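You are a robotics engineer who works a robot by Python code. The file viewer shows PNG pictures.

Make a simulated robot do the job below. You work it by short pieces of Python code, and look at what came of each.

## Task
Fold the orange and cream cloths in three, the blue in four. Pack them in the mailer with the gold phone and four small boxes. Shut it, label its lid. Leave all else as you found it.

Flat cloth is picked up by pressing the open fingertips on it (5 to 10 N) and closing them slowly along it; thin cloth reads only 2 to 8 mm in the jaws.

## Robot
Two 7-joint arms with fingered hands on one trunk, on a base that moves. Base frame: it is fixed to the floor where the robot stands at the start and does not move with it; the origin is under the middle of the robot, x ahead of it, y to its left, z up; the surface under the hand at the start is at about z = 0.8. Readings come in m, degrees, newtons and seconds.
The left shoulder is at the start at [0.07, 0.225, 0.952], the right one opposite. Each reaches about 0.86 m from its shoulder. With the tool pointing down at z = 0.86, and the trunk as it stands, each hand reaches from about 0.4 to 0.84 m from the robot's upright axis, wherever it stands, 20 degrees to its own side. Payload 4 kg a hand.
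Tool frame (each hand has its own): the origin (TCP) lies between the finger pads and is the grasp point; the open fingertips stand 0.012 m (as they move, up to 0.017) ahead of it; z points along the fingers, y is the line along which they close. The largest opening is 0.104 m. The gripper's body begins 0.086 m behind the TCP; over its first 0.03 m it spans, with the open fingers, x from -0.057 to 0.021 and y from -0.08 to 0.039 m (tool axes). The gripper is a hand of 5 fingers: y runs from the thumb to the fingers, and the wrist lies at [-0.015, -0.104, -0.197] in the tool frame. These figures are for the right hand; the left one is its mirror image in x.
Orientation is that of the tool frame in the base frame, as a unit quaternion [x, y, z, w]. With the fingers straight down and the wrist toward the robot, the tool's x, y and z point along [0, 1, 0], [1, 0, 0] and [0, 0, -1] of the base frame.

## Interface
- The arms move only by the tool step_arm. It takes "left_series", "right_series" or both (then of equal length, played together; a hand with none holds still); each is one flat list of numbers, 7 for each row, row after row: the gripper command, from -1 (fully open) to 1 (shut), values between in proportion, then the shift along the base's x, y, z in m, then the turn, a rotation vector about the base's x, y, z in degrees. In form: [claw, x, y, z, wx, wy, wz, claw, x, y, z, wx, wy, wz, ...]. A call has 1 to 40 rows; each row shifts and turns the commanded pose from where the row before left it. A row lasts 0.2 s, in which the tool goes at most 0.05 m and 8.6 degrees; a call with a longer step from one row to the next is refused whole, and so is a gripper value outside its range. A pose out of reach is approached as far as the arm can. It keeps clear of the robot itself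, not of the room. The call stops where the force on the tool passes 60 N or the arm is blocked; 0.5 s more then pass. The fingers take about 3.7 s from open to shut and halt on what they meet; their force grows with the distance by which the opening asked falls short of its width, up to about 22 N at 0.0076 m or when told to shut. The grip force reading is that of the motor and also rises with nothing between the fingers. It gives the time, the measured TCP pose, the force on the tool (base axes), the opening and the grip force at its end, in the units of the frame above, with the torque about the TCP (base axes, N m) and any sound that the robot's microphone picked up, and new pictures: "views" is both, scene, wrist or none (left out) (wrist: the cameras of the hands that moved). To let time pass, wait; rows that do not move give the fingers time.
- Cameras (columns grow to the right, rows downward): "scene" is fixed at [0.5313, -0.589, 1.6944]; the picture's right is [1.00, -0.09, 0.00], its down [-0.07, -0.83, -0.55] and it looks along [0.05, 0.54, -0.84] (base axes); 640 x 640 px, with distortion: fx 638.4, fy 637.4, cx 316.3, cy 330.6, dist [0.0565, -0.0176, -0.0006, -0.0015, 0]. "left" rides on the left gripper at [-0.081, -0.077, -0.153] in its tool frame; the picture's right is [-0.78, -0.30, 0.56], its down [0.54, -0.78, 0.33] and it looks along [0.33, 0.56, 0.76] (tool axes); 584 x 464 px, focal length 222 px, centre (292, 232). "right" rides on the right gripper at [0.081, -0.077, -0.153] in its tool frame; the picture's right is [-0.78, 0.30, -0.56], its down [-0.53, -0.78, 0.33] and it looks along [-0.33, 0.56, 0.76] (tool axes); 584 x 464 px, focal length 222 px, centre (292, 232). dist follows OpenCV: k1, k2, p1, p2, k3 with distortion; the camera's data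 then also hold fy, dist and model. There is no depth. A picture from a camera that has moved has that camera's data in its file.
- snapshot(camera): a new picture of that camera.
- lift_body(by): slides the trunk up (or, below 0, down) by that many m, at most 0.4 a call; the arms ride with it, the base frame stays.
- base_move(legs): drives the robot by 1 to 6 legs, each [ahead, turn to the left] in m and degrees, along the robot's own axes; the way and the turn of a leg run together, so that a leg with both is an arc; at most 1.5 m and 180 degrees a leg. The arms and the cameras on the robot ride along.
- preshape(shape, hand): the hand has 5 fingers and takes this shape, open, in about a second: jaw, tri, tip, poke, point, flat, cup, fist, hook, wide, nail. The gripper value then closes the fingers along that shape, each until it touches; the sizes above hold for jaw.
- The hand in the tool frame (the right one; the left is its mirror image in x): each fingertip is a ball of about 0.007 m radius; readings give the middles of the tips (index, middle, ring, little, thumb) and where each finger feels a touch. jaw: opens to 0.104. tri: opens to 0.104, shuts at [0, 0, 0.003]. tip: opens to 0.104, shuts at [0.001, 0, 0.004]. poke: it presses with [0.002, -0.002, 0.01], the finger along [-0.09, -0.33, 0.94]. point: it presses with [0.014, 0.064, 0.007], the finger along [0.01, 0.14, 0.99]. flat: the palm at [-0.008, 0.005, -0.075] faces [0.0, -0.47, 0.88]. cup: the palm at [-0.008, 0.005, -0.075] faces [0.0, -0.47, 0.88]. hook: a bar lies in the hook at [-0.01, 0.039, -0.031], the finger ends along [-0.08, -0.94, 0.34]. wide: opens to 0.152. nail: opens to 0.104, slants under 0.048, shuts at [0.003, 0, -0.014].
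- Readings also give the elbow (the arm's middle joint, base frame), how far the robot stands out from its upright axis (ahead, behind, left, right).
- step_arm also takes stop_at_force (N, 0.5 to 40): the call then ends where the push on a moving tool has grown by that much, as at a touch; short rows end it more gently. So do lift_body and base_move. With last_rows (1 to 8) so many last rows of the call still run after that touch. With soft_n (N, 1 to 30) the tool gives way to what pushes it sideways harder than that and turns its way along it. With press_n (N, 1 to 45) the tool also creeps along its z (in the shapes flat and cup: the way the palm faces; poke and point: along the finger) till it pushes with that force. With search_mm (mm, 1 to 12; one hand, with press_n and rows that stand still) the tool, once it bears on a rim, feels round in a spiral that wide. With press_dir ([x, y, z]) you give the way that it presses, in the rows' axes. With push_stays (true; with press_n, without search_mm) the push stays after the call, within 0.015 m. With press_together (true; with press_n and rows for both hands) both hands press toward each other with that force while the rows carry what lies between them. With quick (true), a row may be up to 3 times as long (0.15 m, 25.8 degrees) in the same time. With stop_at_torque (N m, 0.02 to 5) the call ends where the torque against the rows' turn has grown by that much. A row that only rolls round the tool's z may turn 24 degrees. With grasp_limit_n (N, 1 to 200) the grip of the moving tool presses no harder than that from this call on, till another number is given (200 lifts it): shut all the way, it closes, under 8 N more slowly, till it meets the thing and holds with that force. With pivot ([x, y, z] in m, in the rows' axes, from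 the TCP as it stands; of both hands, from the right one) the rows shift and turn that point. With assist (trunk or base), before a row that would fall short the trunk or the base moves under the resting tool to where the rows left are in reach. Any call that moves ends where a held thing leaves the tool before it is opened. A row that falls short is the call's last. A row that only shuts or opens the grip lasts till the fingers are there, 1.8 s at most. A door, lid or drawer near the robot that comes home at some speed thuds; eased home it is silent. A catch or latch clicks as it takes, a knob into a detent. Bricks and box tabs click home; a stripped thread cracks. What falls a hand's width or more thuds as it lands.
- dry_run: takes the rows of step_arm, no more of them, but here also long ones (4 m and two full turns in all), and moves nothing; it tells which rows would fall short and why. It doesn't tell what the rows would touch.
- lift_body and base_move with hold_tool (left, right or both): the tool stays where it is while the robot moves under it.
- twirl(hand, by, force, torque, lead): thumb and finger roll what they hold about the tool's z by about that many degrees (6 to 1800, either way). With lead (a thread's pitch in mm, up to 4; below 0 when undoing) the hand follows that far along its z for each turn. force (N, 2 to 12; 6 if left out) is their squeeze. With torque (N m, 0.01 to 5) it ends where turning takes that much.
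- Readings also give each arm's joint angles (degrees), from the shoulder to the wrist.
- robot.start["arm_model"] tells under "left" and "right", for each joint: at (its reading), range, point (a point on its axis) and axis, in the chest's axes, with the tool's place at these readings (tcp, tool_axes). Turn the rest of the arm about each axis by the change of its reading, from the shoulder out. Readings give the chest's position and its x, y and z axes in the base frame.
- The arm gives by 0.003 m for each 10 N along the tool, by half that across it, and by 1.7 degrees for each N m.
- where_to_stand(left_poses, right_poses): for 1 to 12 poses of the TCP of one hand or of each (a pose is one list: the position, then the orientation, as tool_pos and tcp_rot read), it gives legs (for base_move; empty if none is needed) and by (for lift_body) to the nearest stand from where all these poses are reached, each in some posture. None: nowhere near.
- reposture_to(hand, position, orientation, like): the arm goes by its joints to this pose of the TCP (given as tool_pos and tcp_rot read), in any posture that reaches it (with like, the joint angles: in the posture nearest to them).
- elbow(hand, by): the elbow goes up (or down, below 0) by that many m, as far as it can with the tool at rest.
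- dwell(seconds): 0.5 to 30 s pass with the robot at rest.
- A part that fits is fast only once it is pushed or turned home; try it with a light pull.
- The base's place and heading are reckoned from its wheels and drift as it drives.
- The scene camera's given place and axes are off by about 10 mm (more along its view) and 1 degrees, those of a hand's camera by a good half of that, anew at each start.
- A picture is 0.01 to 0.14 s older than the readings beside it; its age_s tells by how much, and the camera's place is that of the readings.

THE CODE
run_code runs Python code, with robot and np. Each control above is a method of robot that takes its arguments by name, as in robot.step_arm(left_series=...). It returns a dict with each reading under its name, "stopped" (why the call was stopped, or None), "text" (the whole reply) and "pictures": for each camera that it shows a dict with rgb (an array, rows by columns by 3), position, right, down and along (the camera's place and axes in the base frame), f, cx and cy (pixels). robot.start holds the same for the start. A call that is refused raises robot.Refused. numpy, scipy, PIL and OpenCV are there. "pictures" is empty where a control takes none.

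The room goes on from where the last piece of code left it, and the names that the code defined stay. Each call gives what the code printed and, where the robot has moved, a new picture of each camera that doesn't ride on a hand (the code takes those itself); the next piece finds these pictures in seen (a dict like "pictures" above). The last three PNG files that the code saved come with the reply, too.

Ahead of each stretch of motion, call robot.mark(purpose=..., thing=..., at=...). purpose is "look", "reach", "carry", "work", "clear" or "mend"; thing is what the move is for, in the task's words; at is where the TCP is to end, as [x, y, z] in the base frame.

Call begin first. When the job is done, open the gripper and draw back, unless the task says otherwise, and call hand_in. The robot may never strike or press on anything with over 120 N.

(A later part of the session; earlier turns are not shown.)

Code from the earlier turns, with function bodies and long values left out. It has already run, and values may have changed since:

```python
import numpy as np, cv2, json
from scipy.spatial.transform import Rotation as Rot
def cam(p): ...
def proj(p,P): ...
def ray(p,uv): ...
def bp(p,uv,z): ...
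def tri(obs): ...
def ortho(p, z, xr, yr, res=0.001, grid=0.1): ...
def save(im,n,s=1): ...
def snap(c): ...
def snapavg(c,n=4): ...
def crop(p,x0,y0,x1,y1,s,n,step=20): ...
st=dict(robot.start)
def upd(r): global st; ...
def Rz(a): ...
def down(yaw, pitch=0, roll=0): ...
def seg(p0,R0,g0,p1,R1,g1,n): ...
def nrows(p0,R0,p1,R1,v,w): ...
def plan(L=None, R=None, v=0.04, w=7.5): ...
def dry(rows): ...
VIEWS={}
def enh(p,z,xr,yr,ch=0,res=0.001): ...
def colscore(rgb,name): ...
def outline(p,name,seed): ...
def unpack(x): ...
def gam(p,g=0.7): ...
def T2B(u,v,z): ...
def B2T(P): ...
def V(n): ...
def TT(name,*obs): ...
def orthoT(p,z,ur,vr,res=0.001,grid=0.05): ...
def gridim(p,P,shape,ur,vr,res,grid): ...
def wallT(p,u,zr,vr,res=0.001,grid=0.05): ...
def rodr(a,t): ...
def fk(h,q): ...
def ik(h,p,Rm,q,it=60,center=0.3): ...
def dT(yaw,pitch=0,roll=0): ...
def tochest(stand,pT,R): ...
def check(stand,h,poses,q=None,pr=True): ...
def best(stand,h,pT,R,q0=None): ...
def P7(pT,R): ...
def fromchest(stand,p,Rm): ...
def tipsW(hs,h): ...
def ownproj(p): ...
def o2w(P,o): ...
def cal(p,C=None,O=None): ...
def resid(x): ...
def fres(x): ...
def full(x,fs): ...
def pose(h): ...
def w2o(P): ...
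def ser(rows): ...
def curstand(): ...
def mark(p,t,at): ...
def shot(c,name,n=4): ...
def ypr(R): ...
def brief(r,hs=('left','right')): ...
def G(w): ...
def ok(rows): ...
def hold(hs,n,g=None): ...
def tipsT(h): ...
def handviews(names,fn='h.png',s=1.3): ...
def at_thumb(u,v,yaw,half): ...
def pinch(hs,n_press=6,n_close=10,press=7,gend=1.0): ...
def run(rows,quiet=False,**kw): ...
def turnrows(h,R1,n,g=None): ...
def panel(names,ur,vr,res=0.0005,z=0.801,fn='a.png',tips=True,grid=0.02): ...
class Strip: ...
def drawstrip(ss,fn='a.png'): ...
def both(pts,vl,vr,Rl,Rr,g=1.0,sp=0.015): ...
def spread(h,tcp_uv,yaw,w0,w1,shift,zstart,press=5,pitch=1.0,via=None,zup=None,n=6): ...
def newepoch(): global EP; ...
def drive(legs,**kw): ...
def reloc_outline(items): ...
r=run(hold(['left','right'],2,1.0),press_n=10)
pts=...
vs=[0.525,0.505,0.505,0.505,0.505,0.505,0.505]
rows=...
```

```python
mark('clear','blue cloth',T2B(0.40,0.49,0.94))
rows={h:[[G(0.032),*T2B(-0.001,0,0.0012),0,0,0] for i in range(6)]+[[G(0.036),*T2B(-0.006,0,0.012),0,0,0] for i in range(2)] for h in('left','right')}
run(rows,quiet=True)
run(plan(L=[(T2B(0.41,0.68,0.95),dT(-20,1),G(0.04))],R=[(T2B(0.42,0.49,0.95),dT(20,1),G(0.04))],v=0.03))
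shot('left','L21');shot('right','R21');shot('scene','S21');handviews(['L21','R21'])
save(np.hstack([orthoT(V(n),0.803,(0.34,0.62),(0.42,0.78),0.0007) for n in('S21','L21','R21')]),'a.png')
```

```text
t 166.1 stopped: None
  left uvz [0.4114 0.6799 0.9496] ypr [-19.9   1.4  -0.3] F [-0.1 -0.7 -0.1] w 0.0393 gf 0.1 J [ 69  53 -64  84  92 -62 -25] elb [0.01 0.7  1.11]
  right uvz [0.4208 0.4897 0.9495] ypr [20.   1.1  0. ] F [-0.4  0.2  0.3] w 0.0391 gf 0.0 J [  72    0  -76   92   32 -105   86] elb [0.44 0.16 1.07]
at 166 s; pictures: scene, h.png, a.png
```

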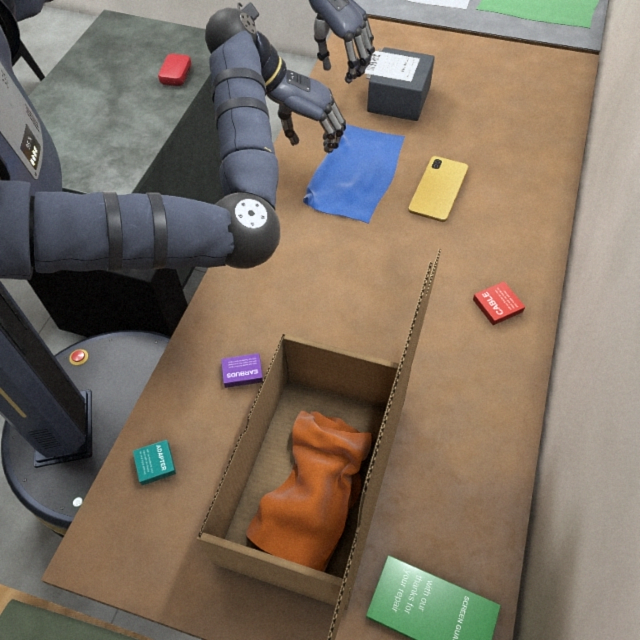

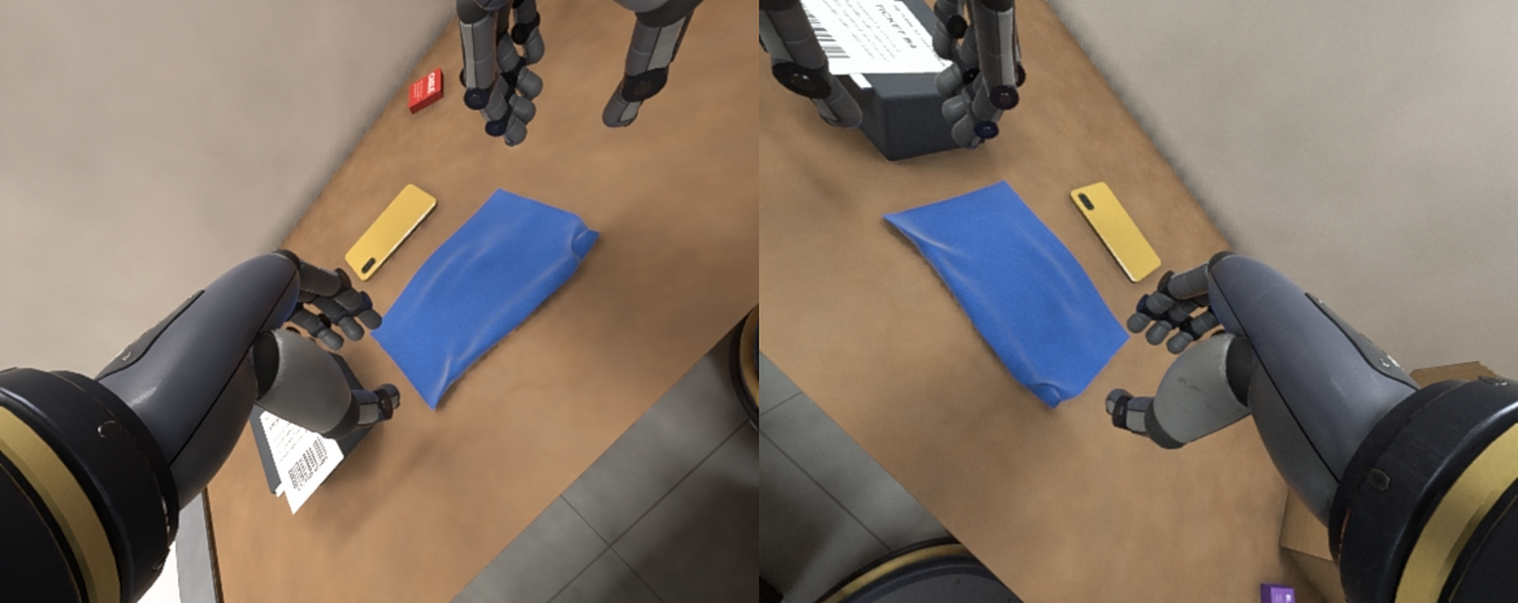

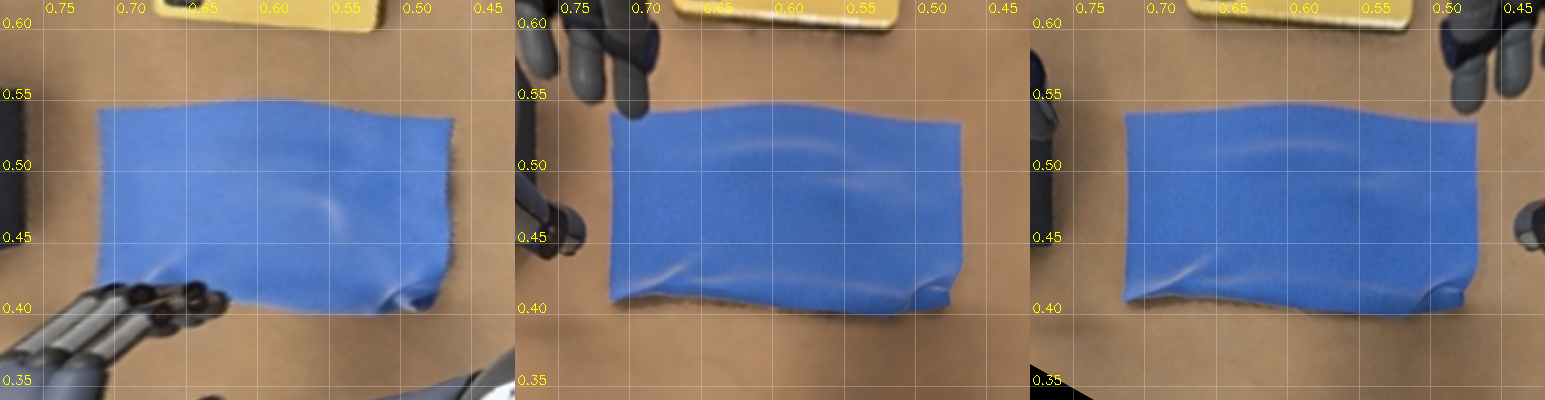

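```python
print('rack foot',B2T(bp(V('R2'),[(318,389),(340,424),(370,410)],0)))
for z in(0.3,0.6,0.9): print(z,B2T(bp(V('R2'),[(428,402),(340,424),(400,415)],z)).round(2).tolist())
TT('cream mid',('R2',(326,172)),('L16',(360,32)))
TT('cream end a',('R2',(308,172)),('L16',(345,53)))
TT('cream end b',('R2',(340,195)),('L16',(383.5,21.5)))
TT('shorts corner',('R2',(216.5,248.5)),('R18',(339,346)))
save(orthoT(gam(V('R2'),0.8),0.81,(0.1,1.0),(-1.5,-0.2),0.001,0.1),'a.png')
save(orthoT(gam(V('L2'),1.3),0.81,(0.2,1.0),(1.0,2.3),0.001,0.1),'b.png')
crop(gam(VIEWS['R2'],0.6),220,300,460,464,5,'c.png')
```

```text
rack foot [[-0.4746 -0.7498  0.    ]
 [-0.7409 -0.7379  0.    ]
 [-0.9379 -1.0007  0.    ]]
0.3 [[-1.1, -1.25, 0.3], [-0.47, -0.58, 0.3], [-0.86, -0.95, 0.3]]
0.6 [[-0.65, -0.89, 0.6], [-0.2, -0.42, 0.6], [-0.48, -0.68, 0.6]]
0.9 [[-0.19, -0.54, 0.9], [0.07, -0.26, 0.9], [-0.09, -0.41, 0.9]]
cream mid [ 0.6054 -0.9434  0.8392] [0.0133 0.0133]
cream end a [ 0.6565 -0.8297  0.8275] [0.0048 0.0048]
cream end b [ 0.4952 -0.987   0.8041] [0.0005 0.0005]
shorts corner [ 0.5533 -0.294   0.815 ] [0.001 0.001]
at 166 s; pictures: a.png, b.png, c.png
```

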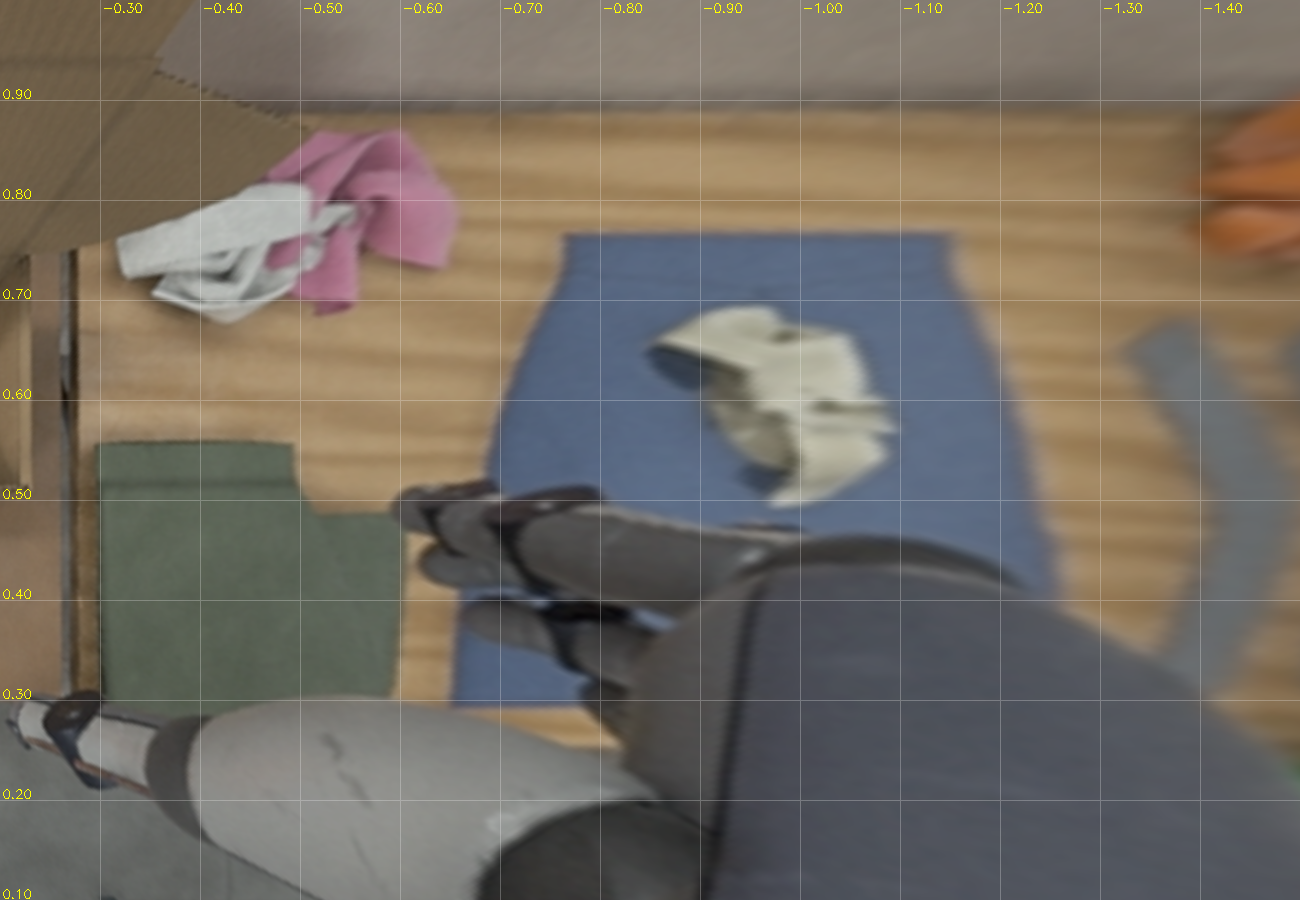

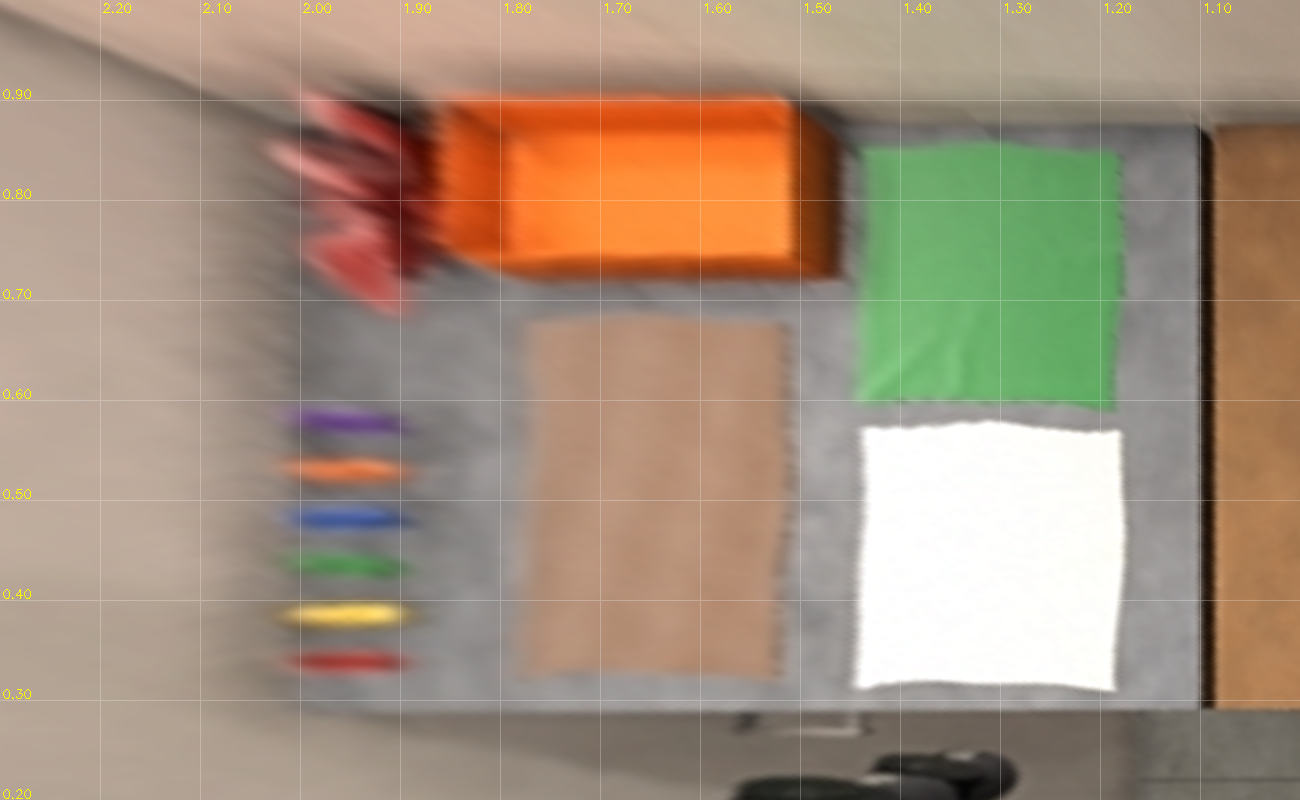

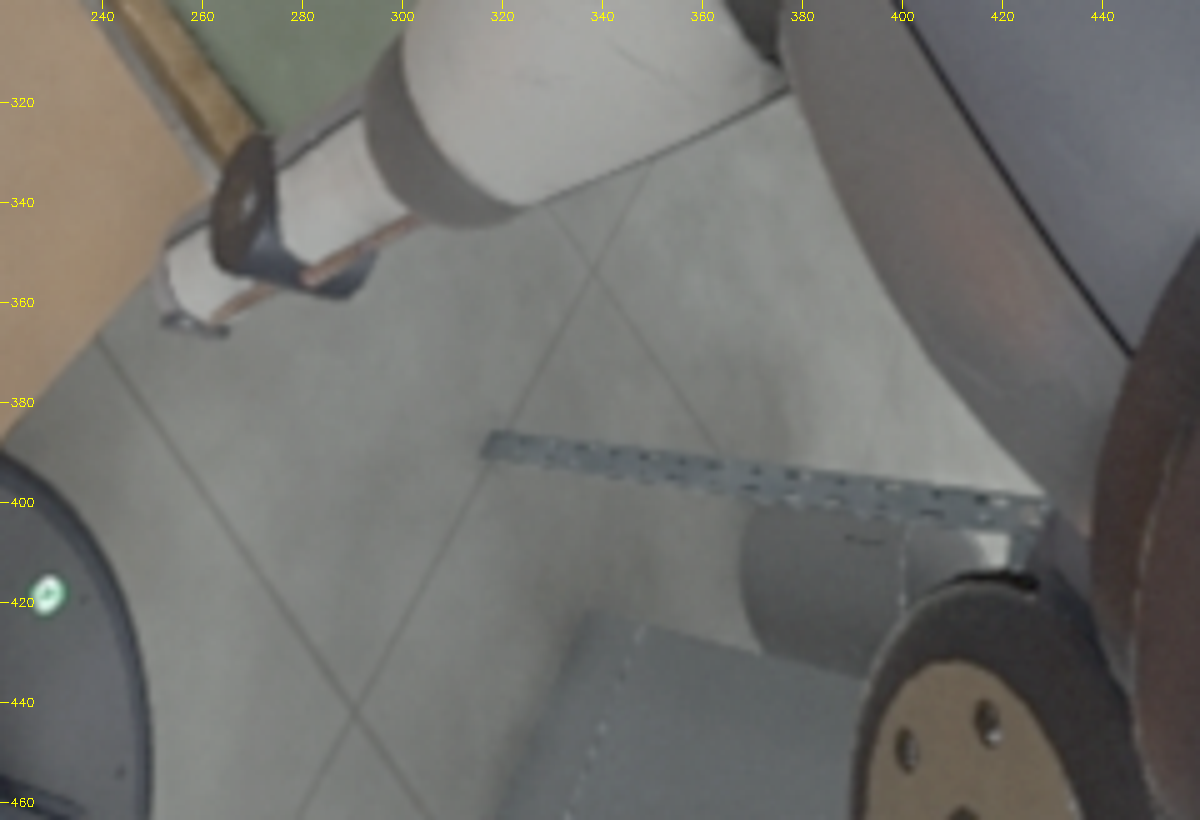

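```python
cs=curstand();q=np.radians(st['left_joint angles'])
W=[((0.20,0.80,1.15),dT(45,15)),((-0.22,0.80,1.25),dT(125,30))]
check(cs,'left',W,q)
rows=plan(L=[(T2B(*p),R,None) for p,R in W],v=0.048,w=8.4)
if ok(rows):
    mark('look','cream cloth',T2B(*W[-1][0]));run(rows)
    shot('left','L22',6);save(gam(VIEWS['L22'],0.8)['rgb'],'a.png',2.3)
```

```text
left [0.2  0.8  1.15] m 28 j4 q [ 78.  91. -51. 116.  69. -74.  40.] elb [-0.2   0.67  1.18] wr [0.08 0.7  1.31] wr_c [0.34 0.44 0.14]
left [-0.22  0.8   1.25] m 11 j2 q [  78.  136.  -45.  125.   50. -103.   69.] elb [-0.36  0.48  1.23] wr [-0.12  0.64  1.37] wr_c [0.13 0.49 0.2 ]
t 170.2 stopped: None
  left uvz [-0.2211  0.7981  1.25  ] ypr [124.9  29.6   0.4] F [ 0.4  2.9 -0.9] w 0.0393 gf 0.1 J [  80  135  -45  125   50 -104   68] elb [-0.36  0.48  1.23]
at 170 s; pictures: scene, a.png
```

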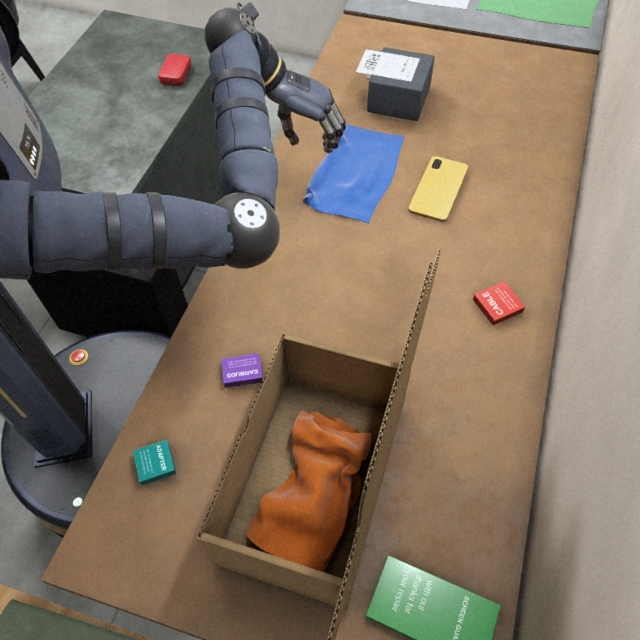

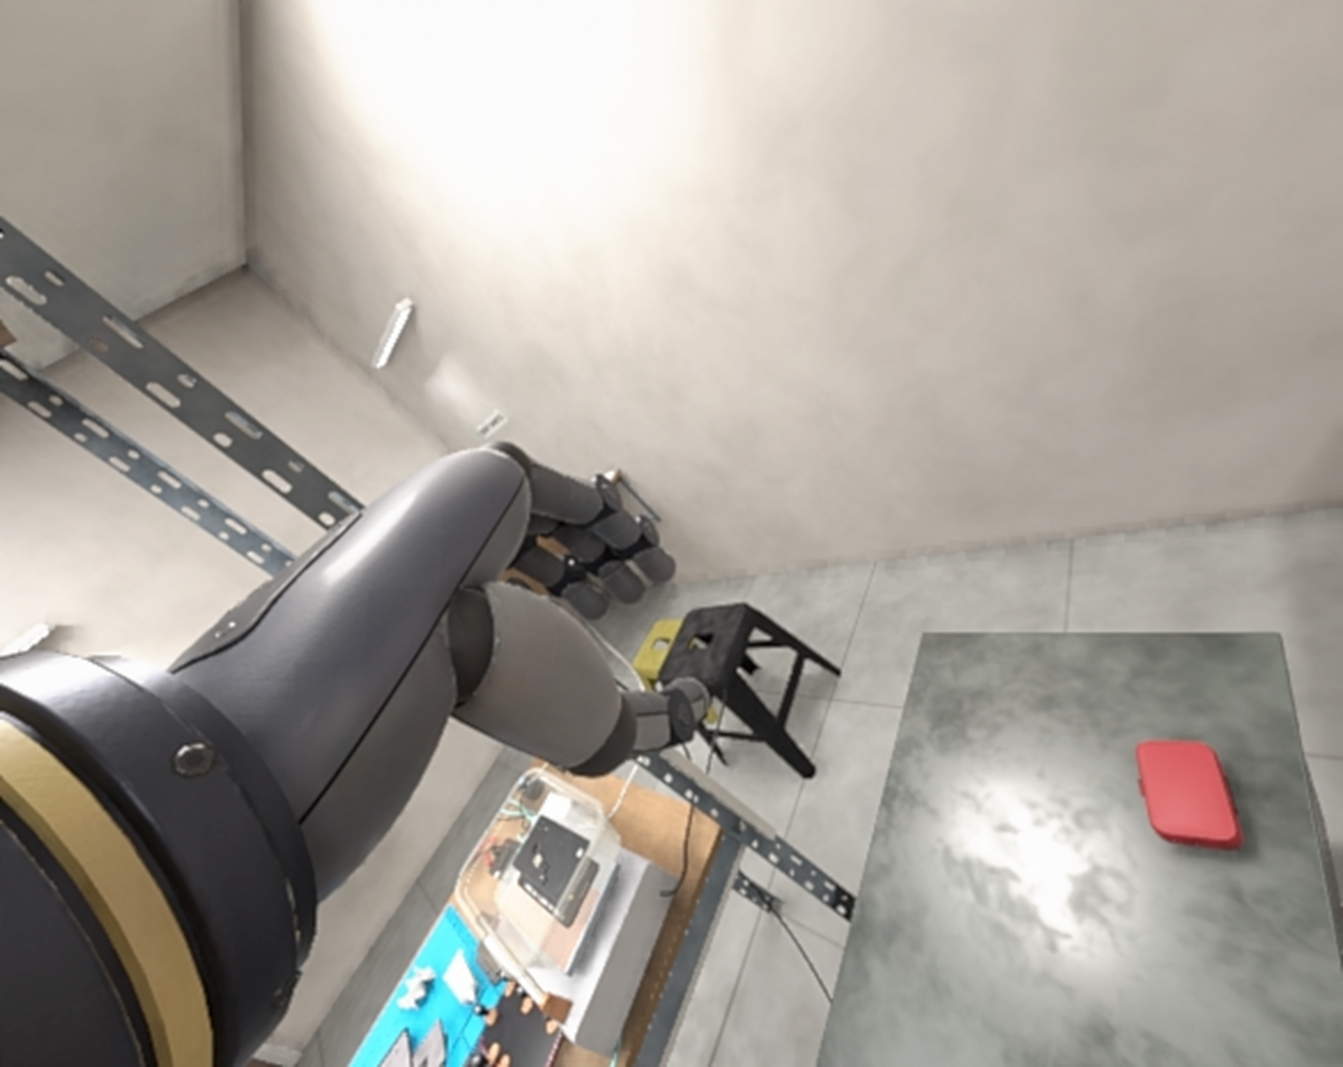

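```python
p=V('L22');t=B2T(p['position']);print('cam',t)
for nm,uv in(('post1',(100,187)),('post1 low',(365,392)),('post2',(60,205)),('post2 low',(335,392)),('bench corner',(313,360)),('bench edge',(270,464)),('mat',(195,395)),('stool foot',(352,337))):
    d=B2T(ray(p,uv)[1][0]);print(nm,'bearing %.1f elev %.1f'%(np.degrees(np.arctan2(d[1],d[0])),np.degrees(np.arcsin(d[2]))),[(z,B2T(bp(p,uv,z))[0,:2].round(2).tolist()) for z in(0,0.5,0.8) if d[2]<0])
shot('left','L22',12);crop(VIEWS['L22'],130,310,390,464,5,'a.png')
```

```text
cam [-0.0648  0.7295  1.3439]
post1 bearing 168.4 elev 13.0 []
post1 low bearing 168.6 elev -57.6 [(0, [-0.9, 0.9]), (0.5, [-0.59, 0.84]), (0.8, [-0.4, 0.8])]
post2 bearing 175.1 elev 14.4 []
post2 low bearing 174.4 elev -52.6 [(0, [-1.09, 0.83]), (0.5, [-0.71, 0.79]), (0.8, [-0.48, 0.77])]
bench corner bearing 170.5 elev -45.9 [(0, [-1.35, 0.95]), (0.5, [-0.87, 0.87]), (0.8, [-0.58, 0.82])]
bench edge bearing -163.2 elev -44.8 [(0, [-1.36, 0.34]), (0.5, [-0.88, 0.48]), (0.8, [-0.59, 0.57])]
mat bearing -168.9 elev -27.1 [(0, [-2.64, 0.23]), (0.5, [-1.68, 0.41]), (0.8, [-1.11, 0.53])]
stool foot bearing 156.6 elev -50.2 [(0, [-1.09, 1.17]), (0.5, [-0.71, 1.01]), (0.8, [-0.48, 0.91])]
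at 170 s; pictures: a.png
```

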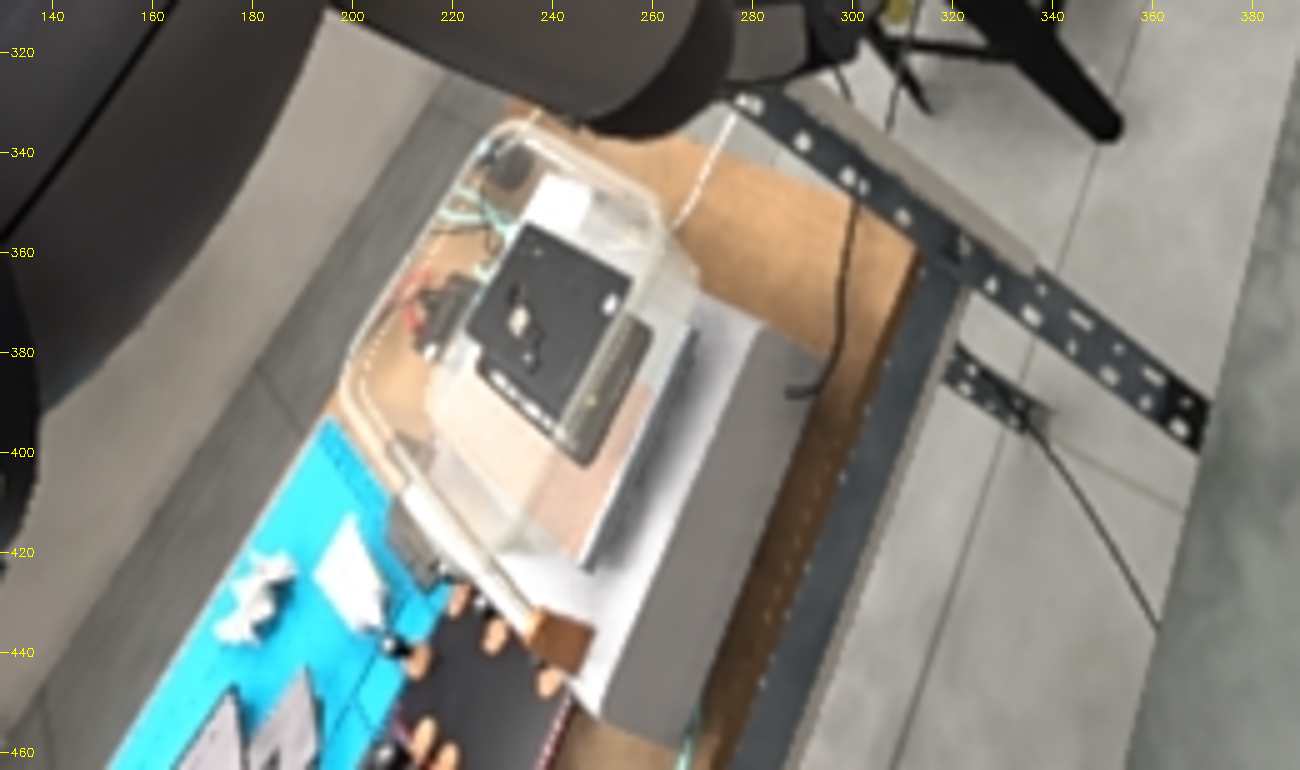

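```python
cs=curstand()
def chestpose(p,yaw,pitch=0): 
    P,R=fromchest(curstand(),np.array(p,float),down(yaw,pitch).as_matrix());return P,R
pL,RL=chestpose((0.45,0.27,-0.05),0,5);pR,RR=chestpose((0.54,-0.13,-0.09),0,35)
rows=plan(L=[(T2B(0.10,0.80,1.17),dT(70,15),None),(pL,RL,G(0.08))],R=[(T2B(0.50,0.40,1.04),dT(25,18),None),(pR,RR,None)],v=0.048,w=8.4)
if ok(rows):
    mark('reach','cream cloth',T2B(0.58,-0.93,0.86));r=run(rows)
    print(r['stands out'])
```

```text
t 173.4 stopped: None
  left uvz [0.2626 0.6098 1.1238] ypr [29.4  5.2 -0.1] F [0.7 0.7 0.4] w 0.0791 gf 0.0 J [ 74  67 -39 132  72 -99  54] elb [-0.07  0.71  1.15]
  right uvz [0.5388 0.3054 1.0842] ypr [29.7 34.9 -0.1] F [-0.4 -1.5 -0.8] w 0.0391 gf 0.0 J [ 83  47 -80 135  19 -90  82] elb [ 0.5  -0.09  1.15]
[0.58, 0.27, 0.6, 0.52]
at 173 s; pictures: scene
```

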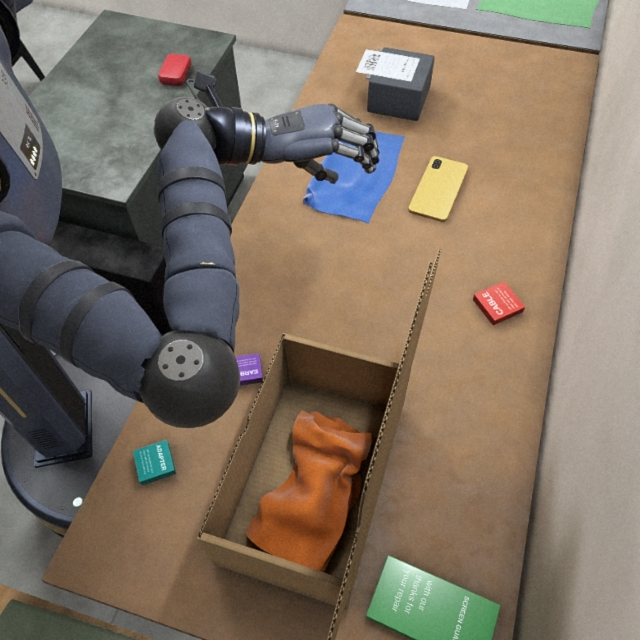

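```python
r=upd(robot.elbow(hand='right',by=-0.19));brief(r,['right']);print(r['stands out'])
if r['stands out'][3]<0.45:
    drive([[0,-113]]);brief(st)
    shot('left','L23',6);shot('right','R23',6);save(gam(VIEWS['L23'],0.8)['rgb'],'a.png',2);save(gam(VIEWS['R23'],0.8)['rgb'],'b.png',2)
```

```text
t 175.0 stopped: None
  right uvz [0.5392 0.3052 1.0835] ypr [29.6 34.7 -0.1] F [-0.  -0.2  0.5] w 0.0391 gf 0.1 J [ 42  24 -34 135   1 -97  41] elb [ 0.43 -0.01  0.96]
[0.58, 0.27, 0.6, 0.42]
t 180.9 stopped: stopped in leg 1: the robot was blocked (the scanner: something stands in the base's way); the commanded pose is now the measured one
  | stops so far: 1
  | stopped in leg 1: the robot was blocked (the scanner: something stands in the base's way); the commanded pose is now the measured one
stand [0.006 0.151 5.761 1.174]
t 180.9 stopped: stopped in leg 1: the robot was blocked (the scanner: something stands in the base's way); the commanded pose is now the measured one
  left uvz [0.4266 0.4656 1.1237] ypr [ 5.6  5.2 -0.1] F [-0.6  1.2  0.2] w 0.0792 gf 0.1 J [ 74  67 -39 132  72 -99  54] elb [0.16 0.69 1.15]
  right uvz [0.556  0.075  1.0831] ypr [ 5.6 34.8 -0. ] F [-1.9  0.5  0.1] w 0.0391 gf 0.0 J [ 42  24 -34 135   1 -97  41] elb [ 0.33 -0.17  0.96]
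  | stops so far: 1
  | stopped in leg 1: the robot was blocked (the scanner: something stands in the base's way); the commanded pose is now the measured one
at 181 s; pictures: scene, a.png, b.png
```

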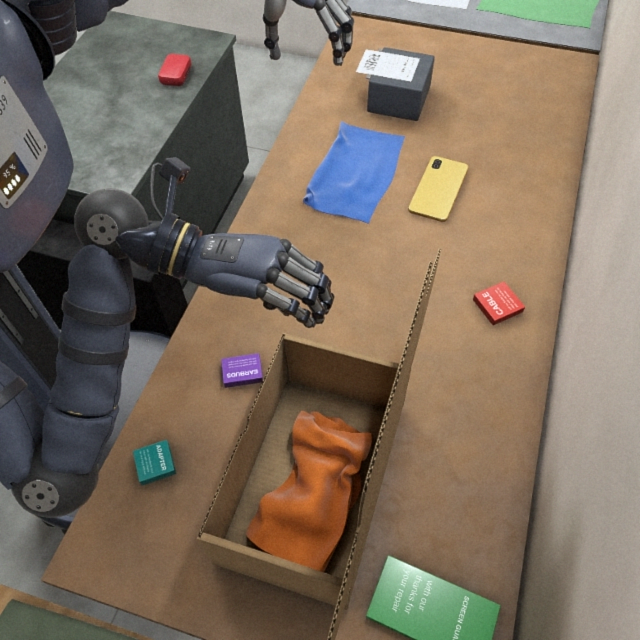

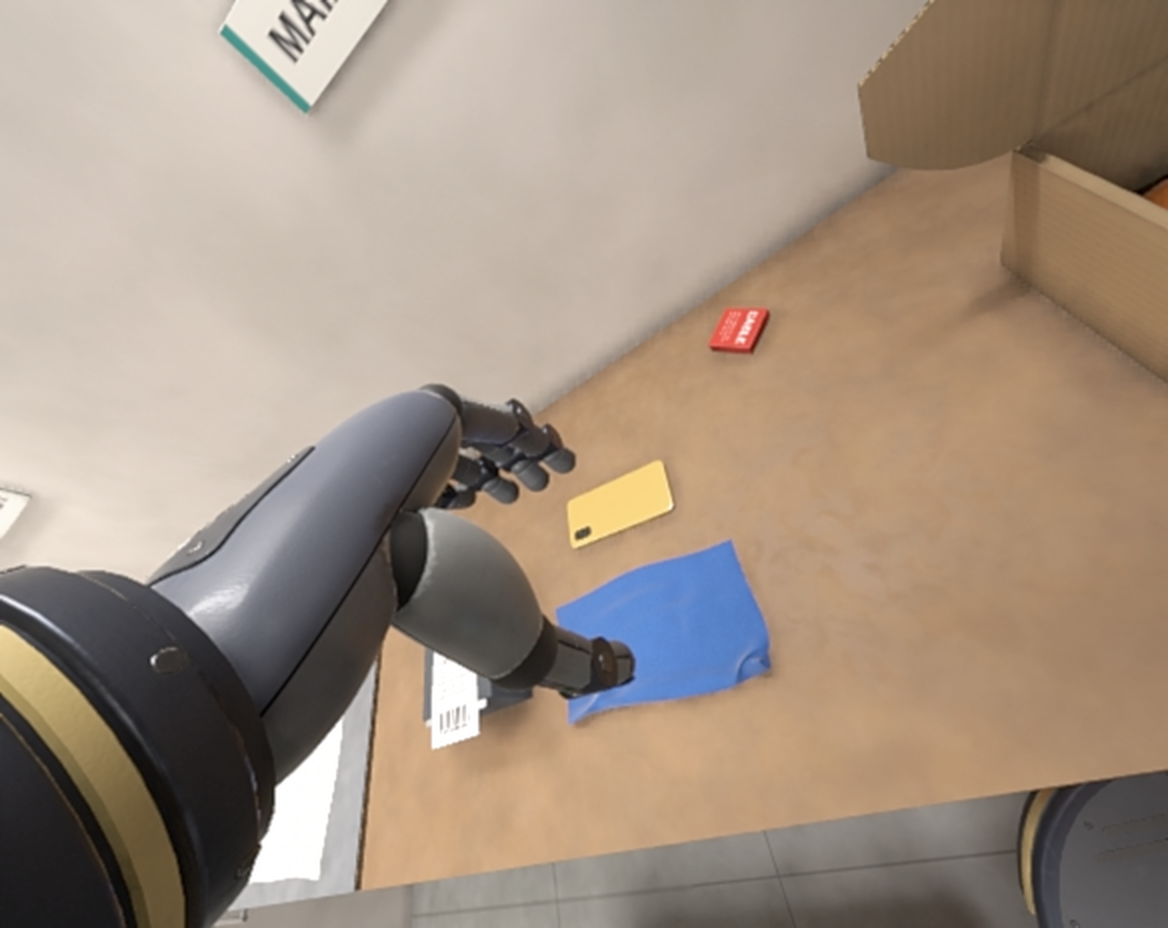

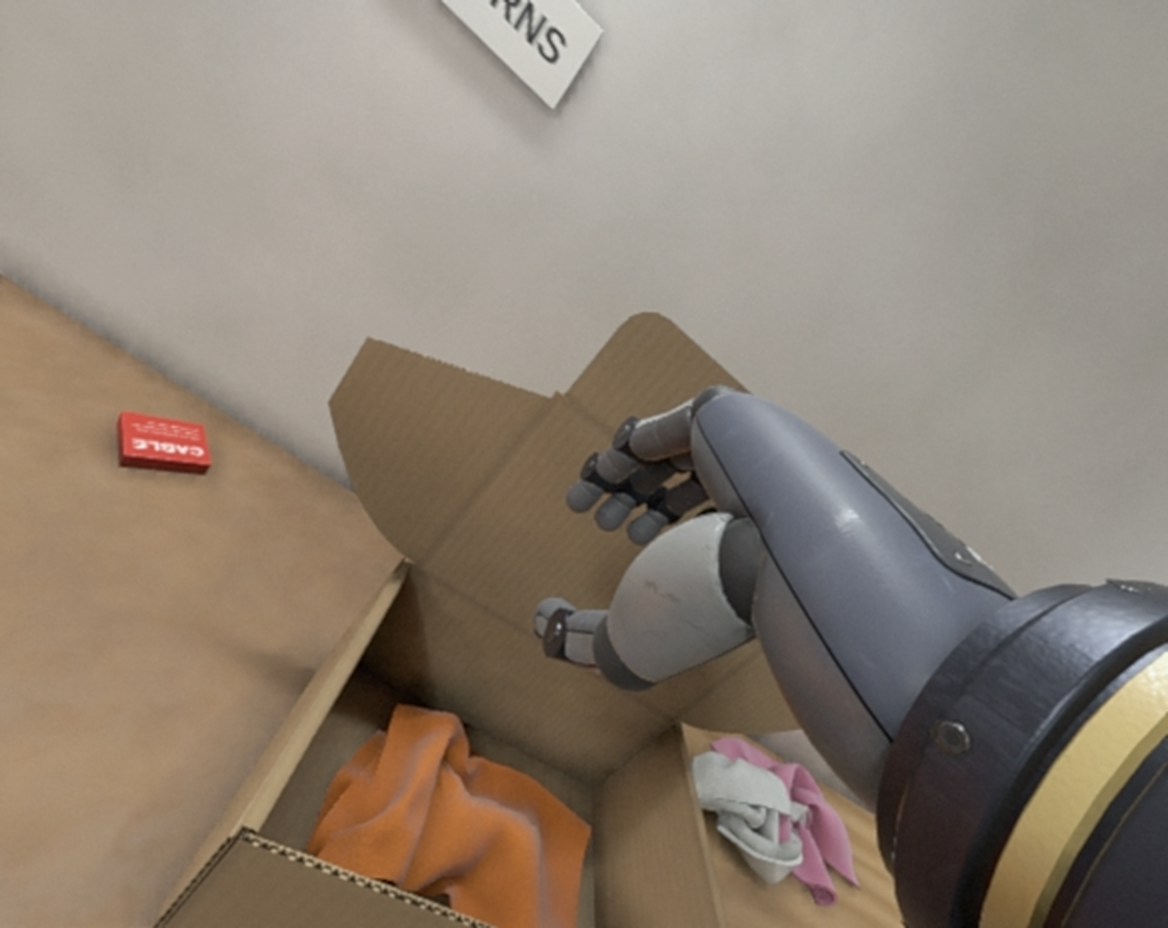

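```python
mark('reach','cream cloth',T2B(0.58,-0.93,0.86))
r=drive([[0,55],[-0.075,0],[0,-141]]);brief(st)
shot('left','L23',6);shot('right','R23',6);save(gam(VIEWS['L23'],0.8)['rgb'],'a.png',2);save(gam(VIEWS['R23'],0.8)['rgb'],'b.png',2)
```

```text
t 190.1 stopped: None
  | stops so far: 1
stand [ -0.03    0.085 -78.039   1.174]
t 190.1 stopped: None
  left uvz [ 0.3283 -0.2991  1.1234] ypr [-78.2   5.2  -0.1] F [-0.4 -0.8  0.9] w 0.0792 gf 0.0 J [ 73  67 -39 132  71 -99  54] elb [ 0.52 -0.01  1.15]
  right uvz [-0.0457 -0.4702  1.0828] ypr [-78.1  34.8  -0. ] F [-1.3  1.2  0.1] w 0.0391 gf 0.1 J [ 42  24 -34 135   1 -97  41] elb [-0.31 -0.27  0.96]
  | stops so far: 1
at 190 s; pictures: scene, a.png, b.png
```

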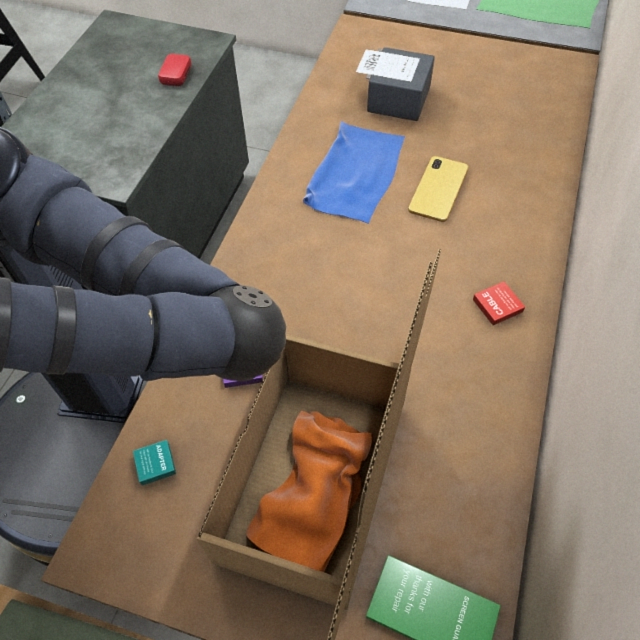

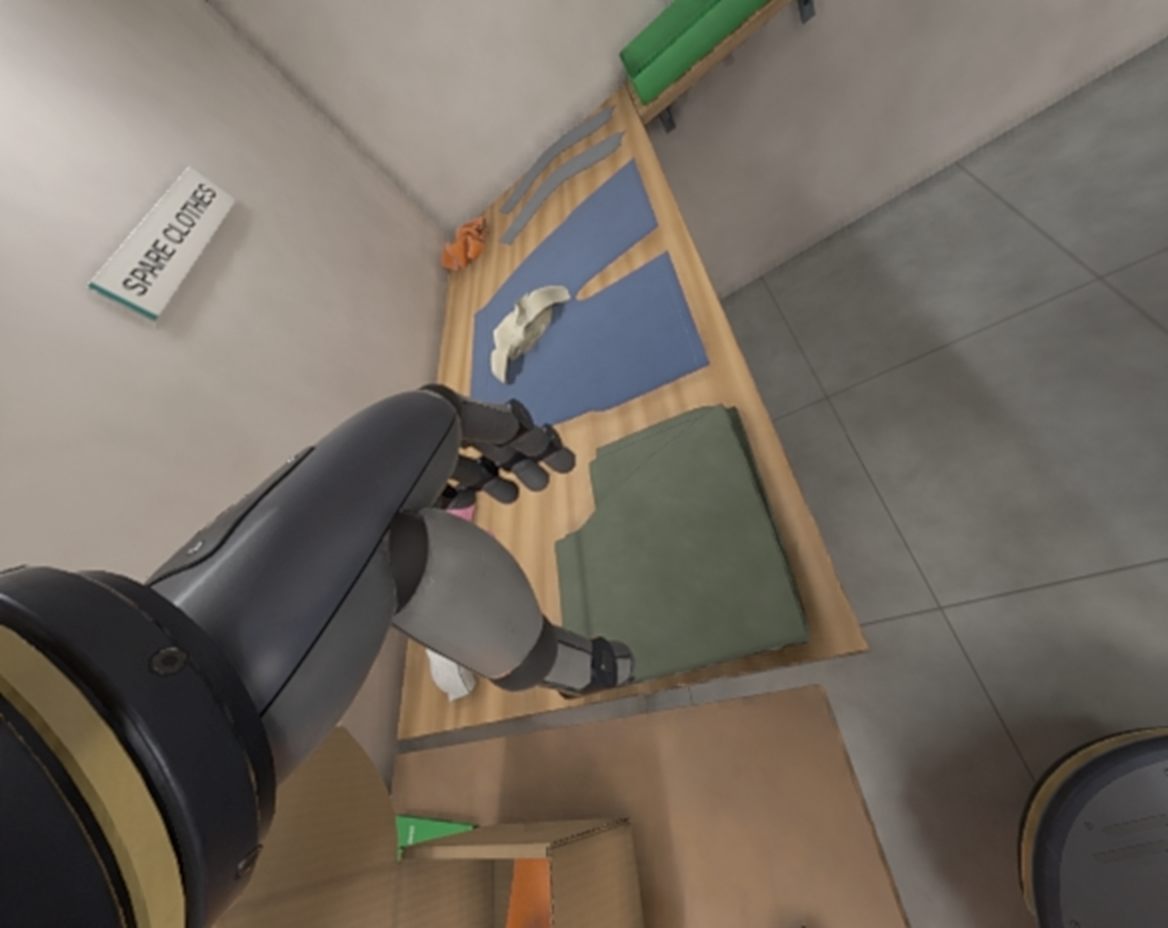

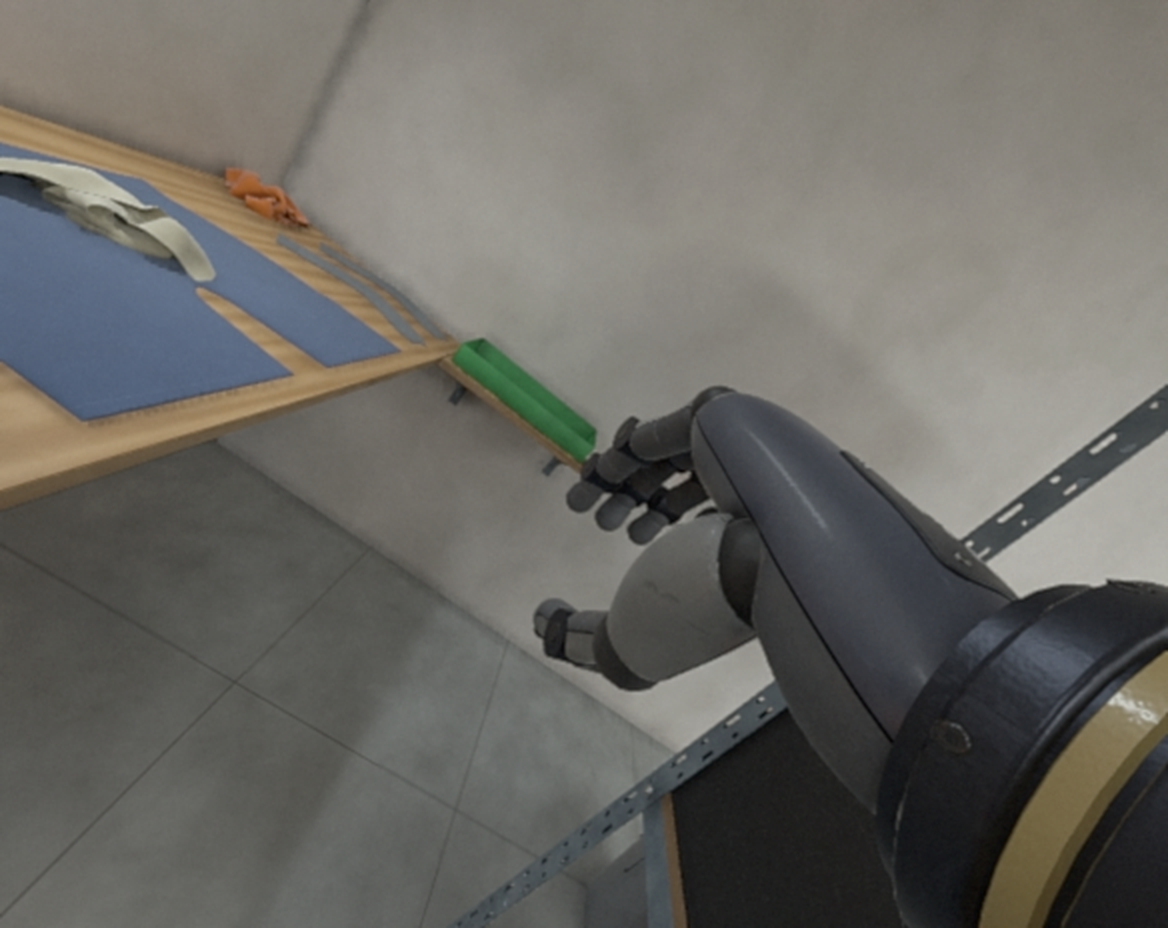

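```python
shot('left','L23',20);shot('right','R23',20)
crop(gam(VIEWS['L23'],0.9),205,100,315,210,9,'a.png',10)
crop(gam(VIEWS['R23'],0.8),0,60,170,160,8,'b.png',10)
TT('end b',('L23',(283,148)),('R23',(103,139)))
TT('post',('R23',(330,396)),('R2',(400,400)))
```

```text
end b [ 0.5324 -0.9941  0.7968] [0.0039 0.0039]
post [-0.6361 -0.9036  0.4991] [0.0516 0.0516]
at 190 s; pictures: a.png, b.png
```

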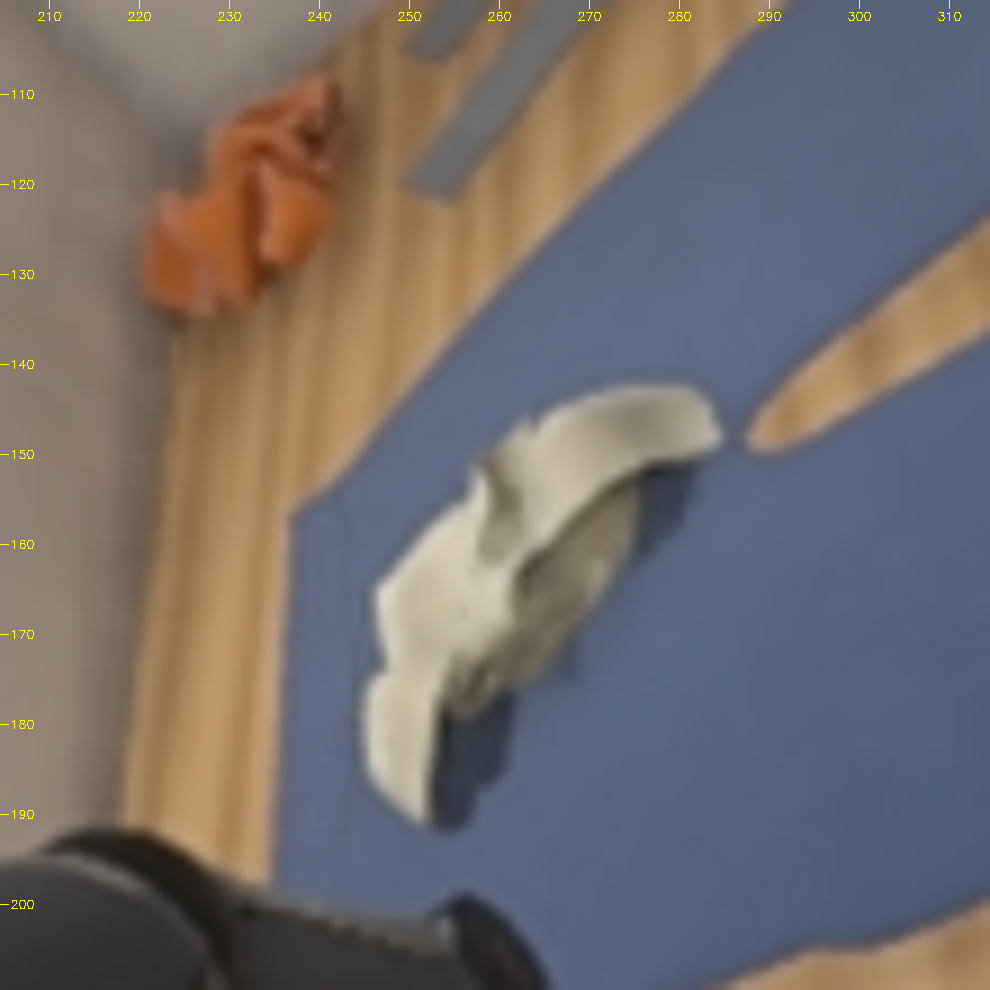

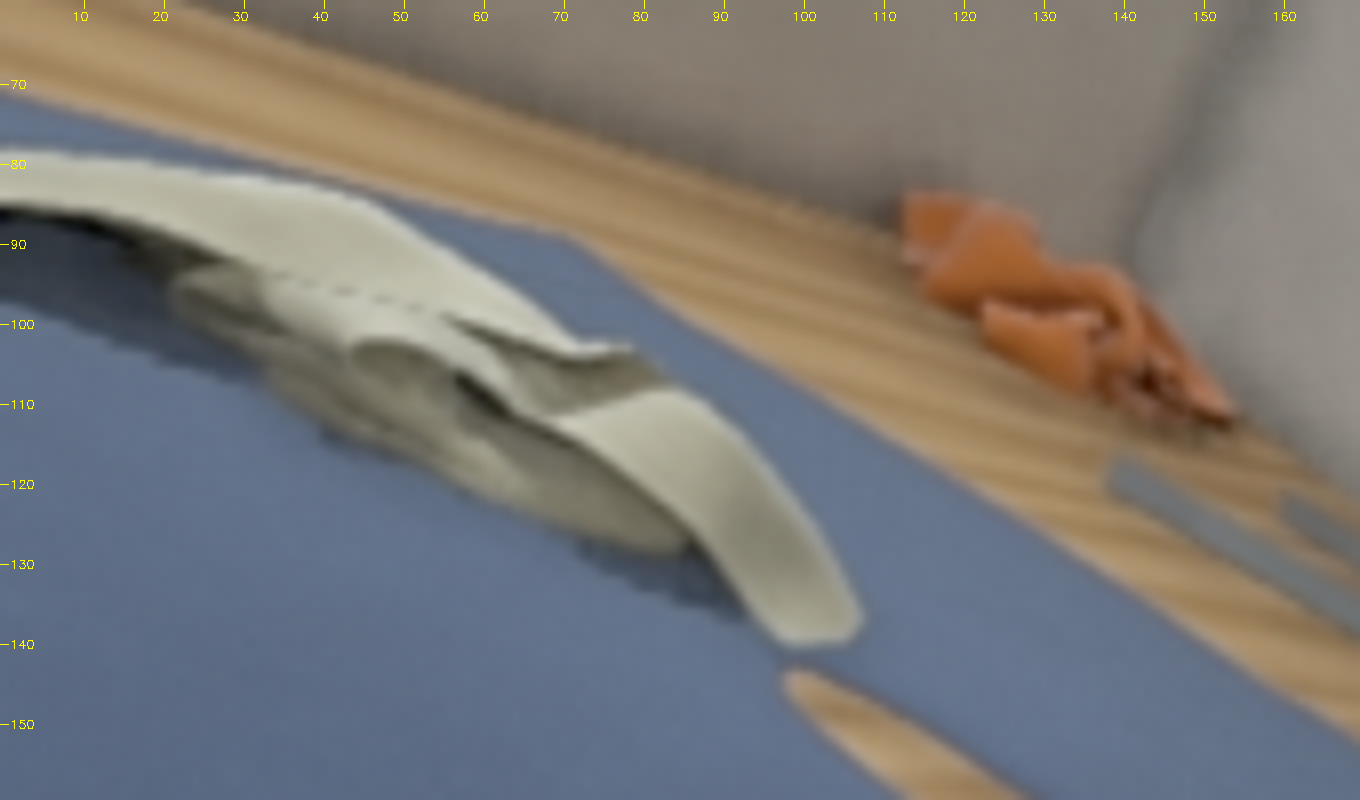

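```python
cs=curstand();q=np.radians(st['right_joint angles'])
W=[((-0.16,-0.42,1.13),dT(-135,15)),((-0.22,-0.36,1.13),dT(-185,10))]
check(cs,'right',W,q)
rows=plan(R=[(T2B(*p),R,None) for p,R in W],v=0.048,w=8.4)
d=robot.dry_run(**ser(rows));print(d['text'])
```

```text
right [-0.16 -0.42  1.13] m -37 j2 q [  49.  -23.   -8.  122.  -80. -115.    4.] elb [-0.06 -0.24  0.99] wr [-0.07 -0.31  1.29] wr_c [ 0.37 -0.12  0.12]
right [-0.22 -0.36  1.13] m -94 j2 q [  55.  -23.    5.  113. -116. -115.   22.] elb [-0.06 -0.26  1.02] wr [-0.1  -0.37  1.3 ] wr_c [ 0.43 -0.16  0.13]
every row is in reach
right fingertips at the last pose, as now bent (base frame): [[-0.366, -0.24, 1.132], [-0.358, -0.225, 1.132], [-0.35, -0.21, 1.136], [-0.343, -0.197, 1.148], [-0.316, -0.26, 1.123]]
at 190 s; pictures: scene
```

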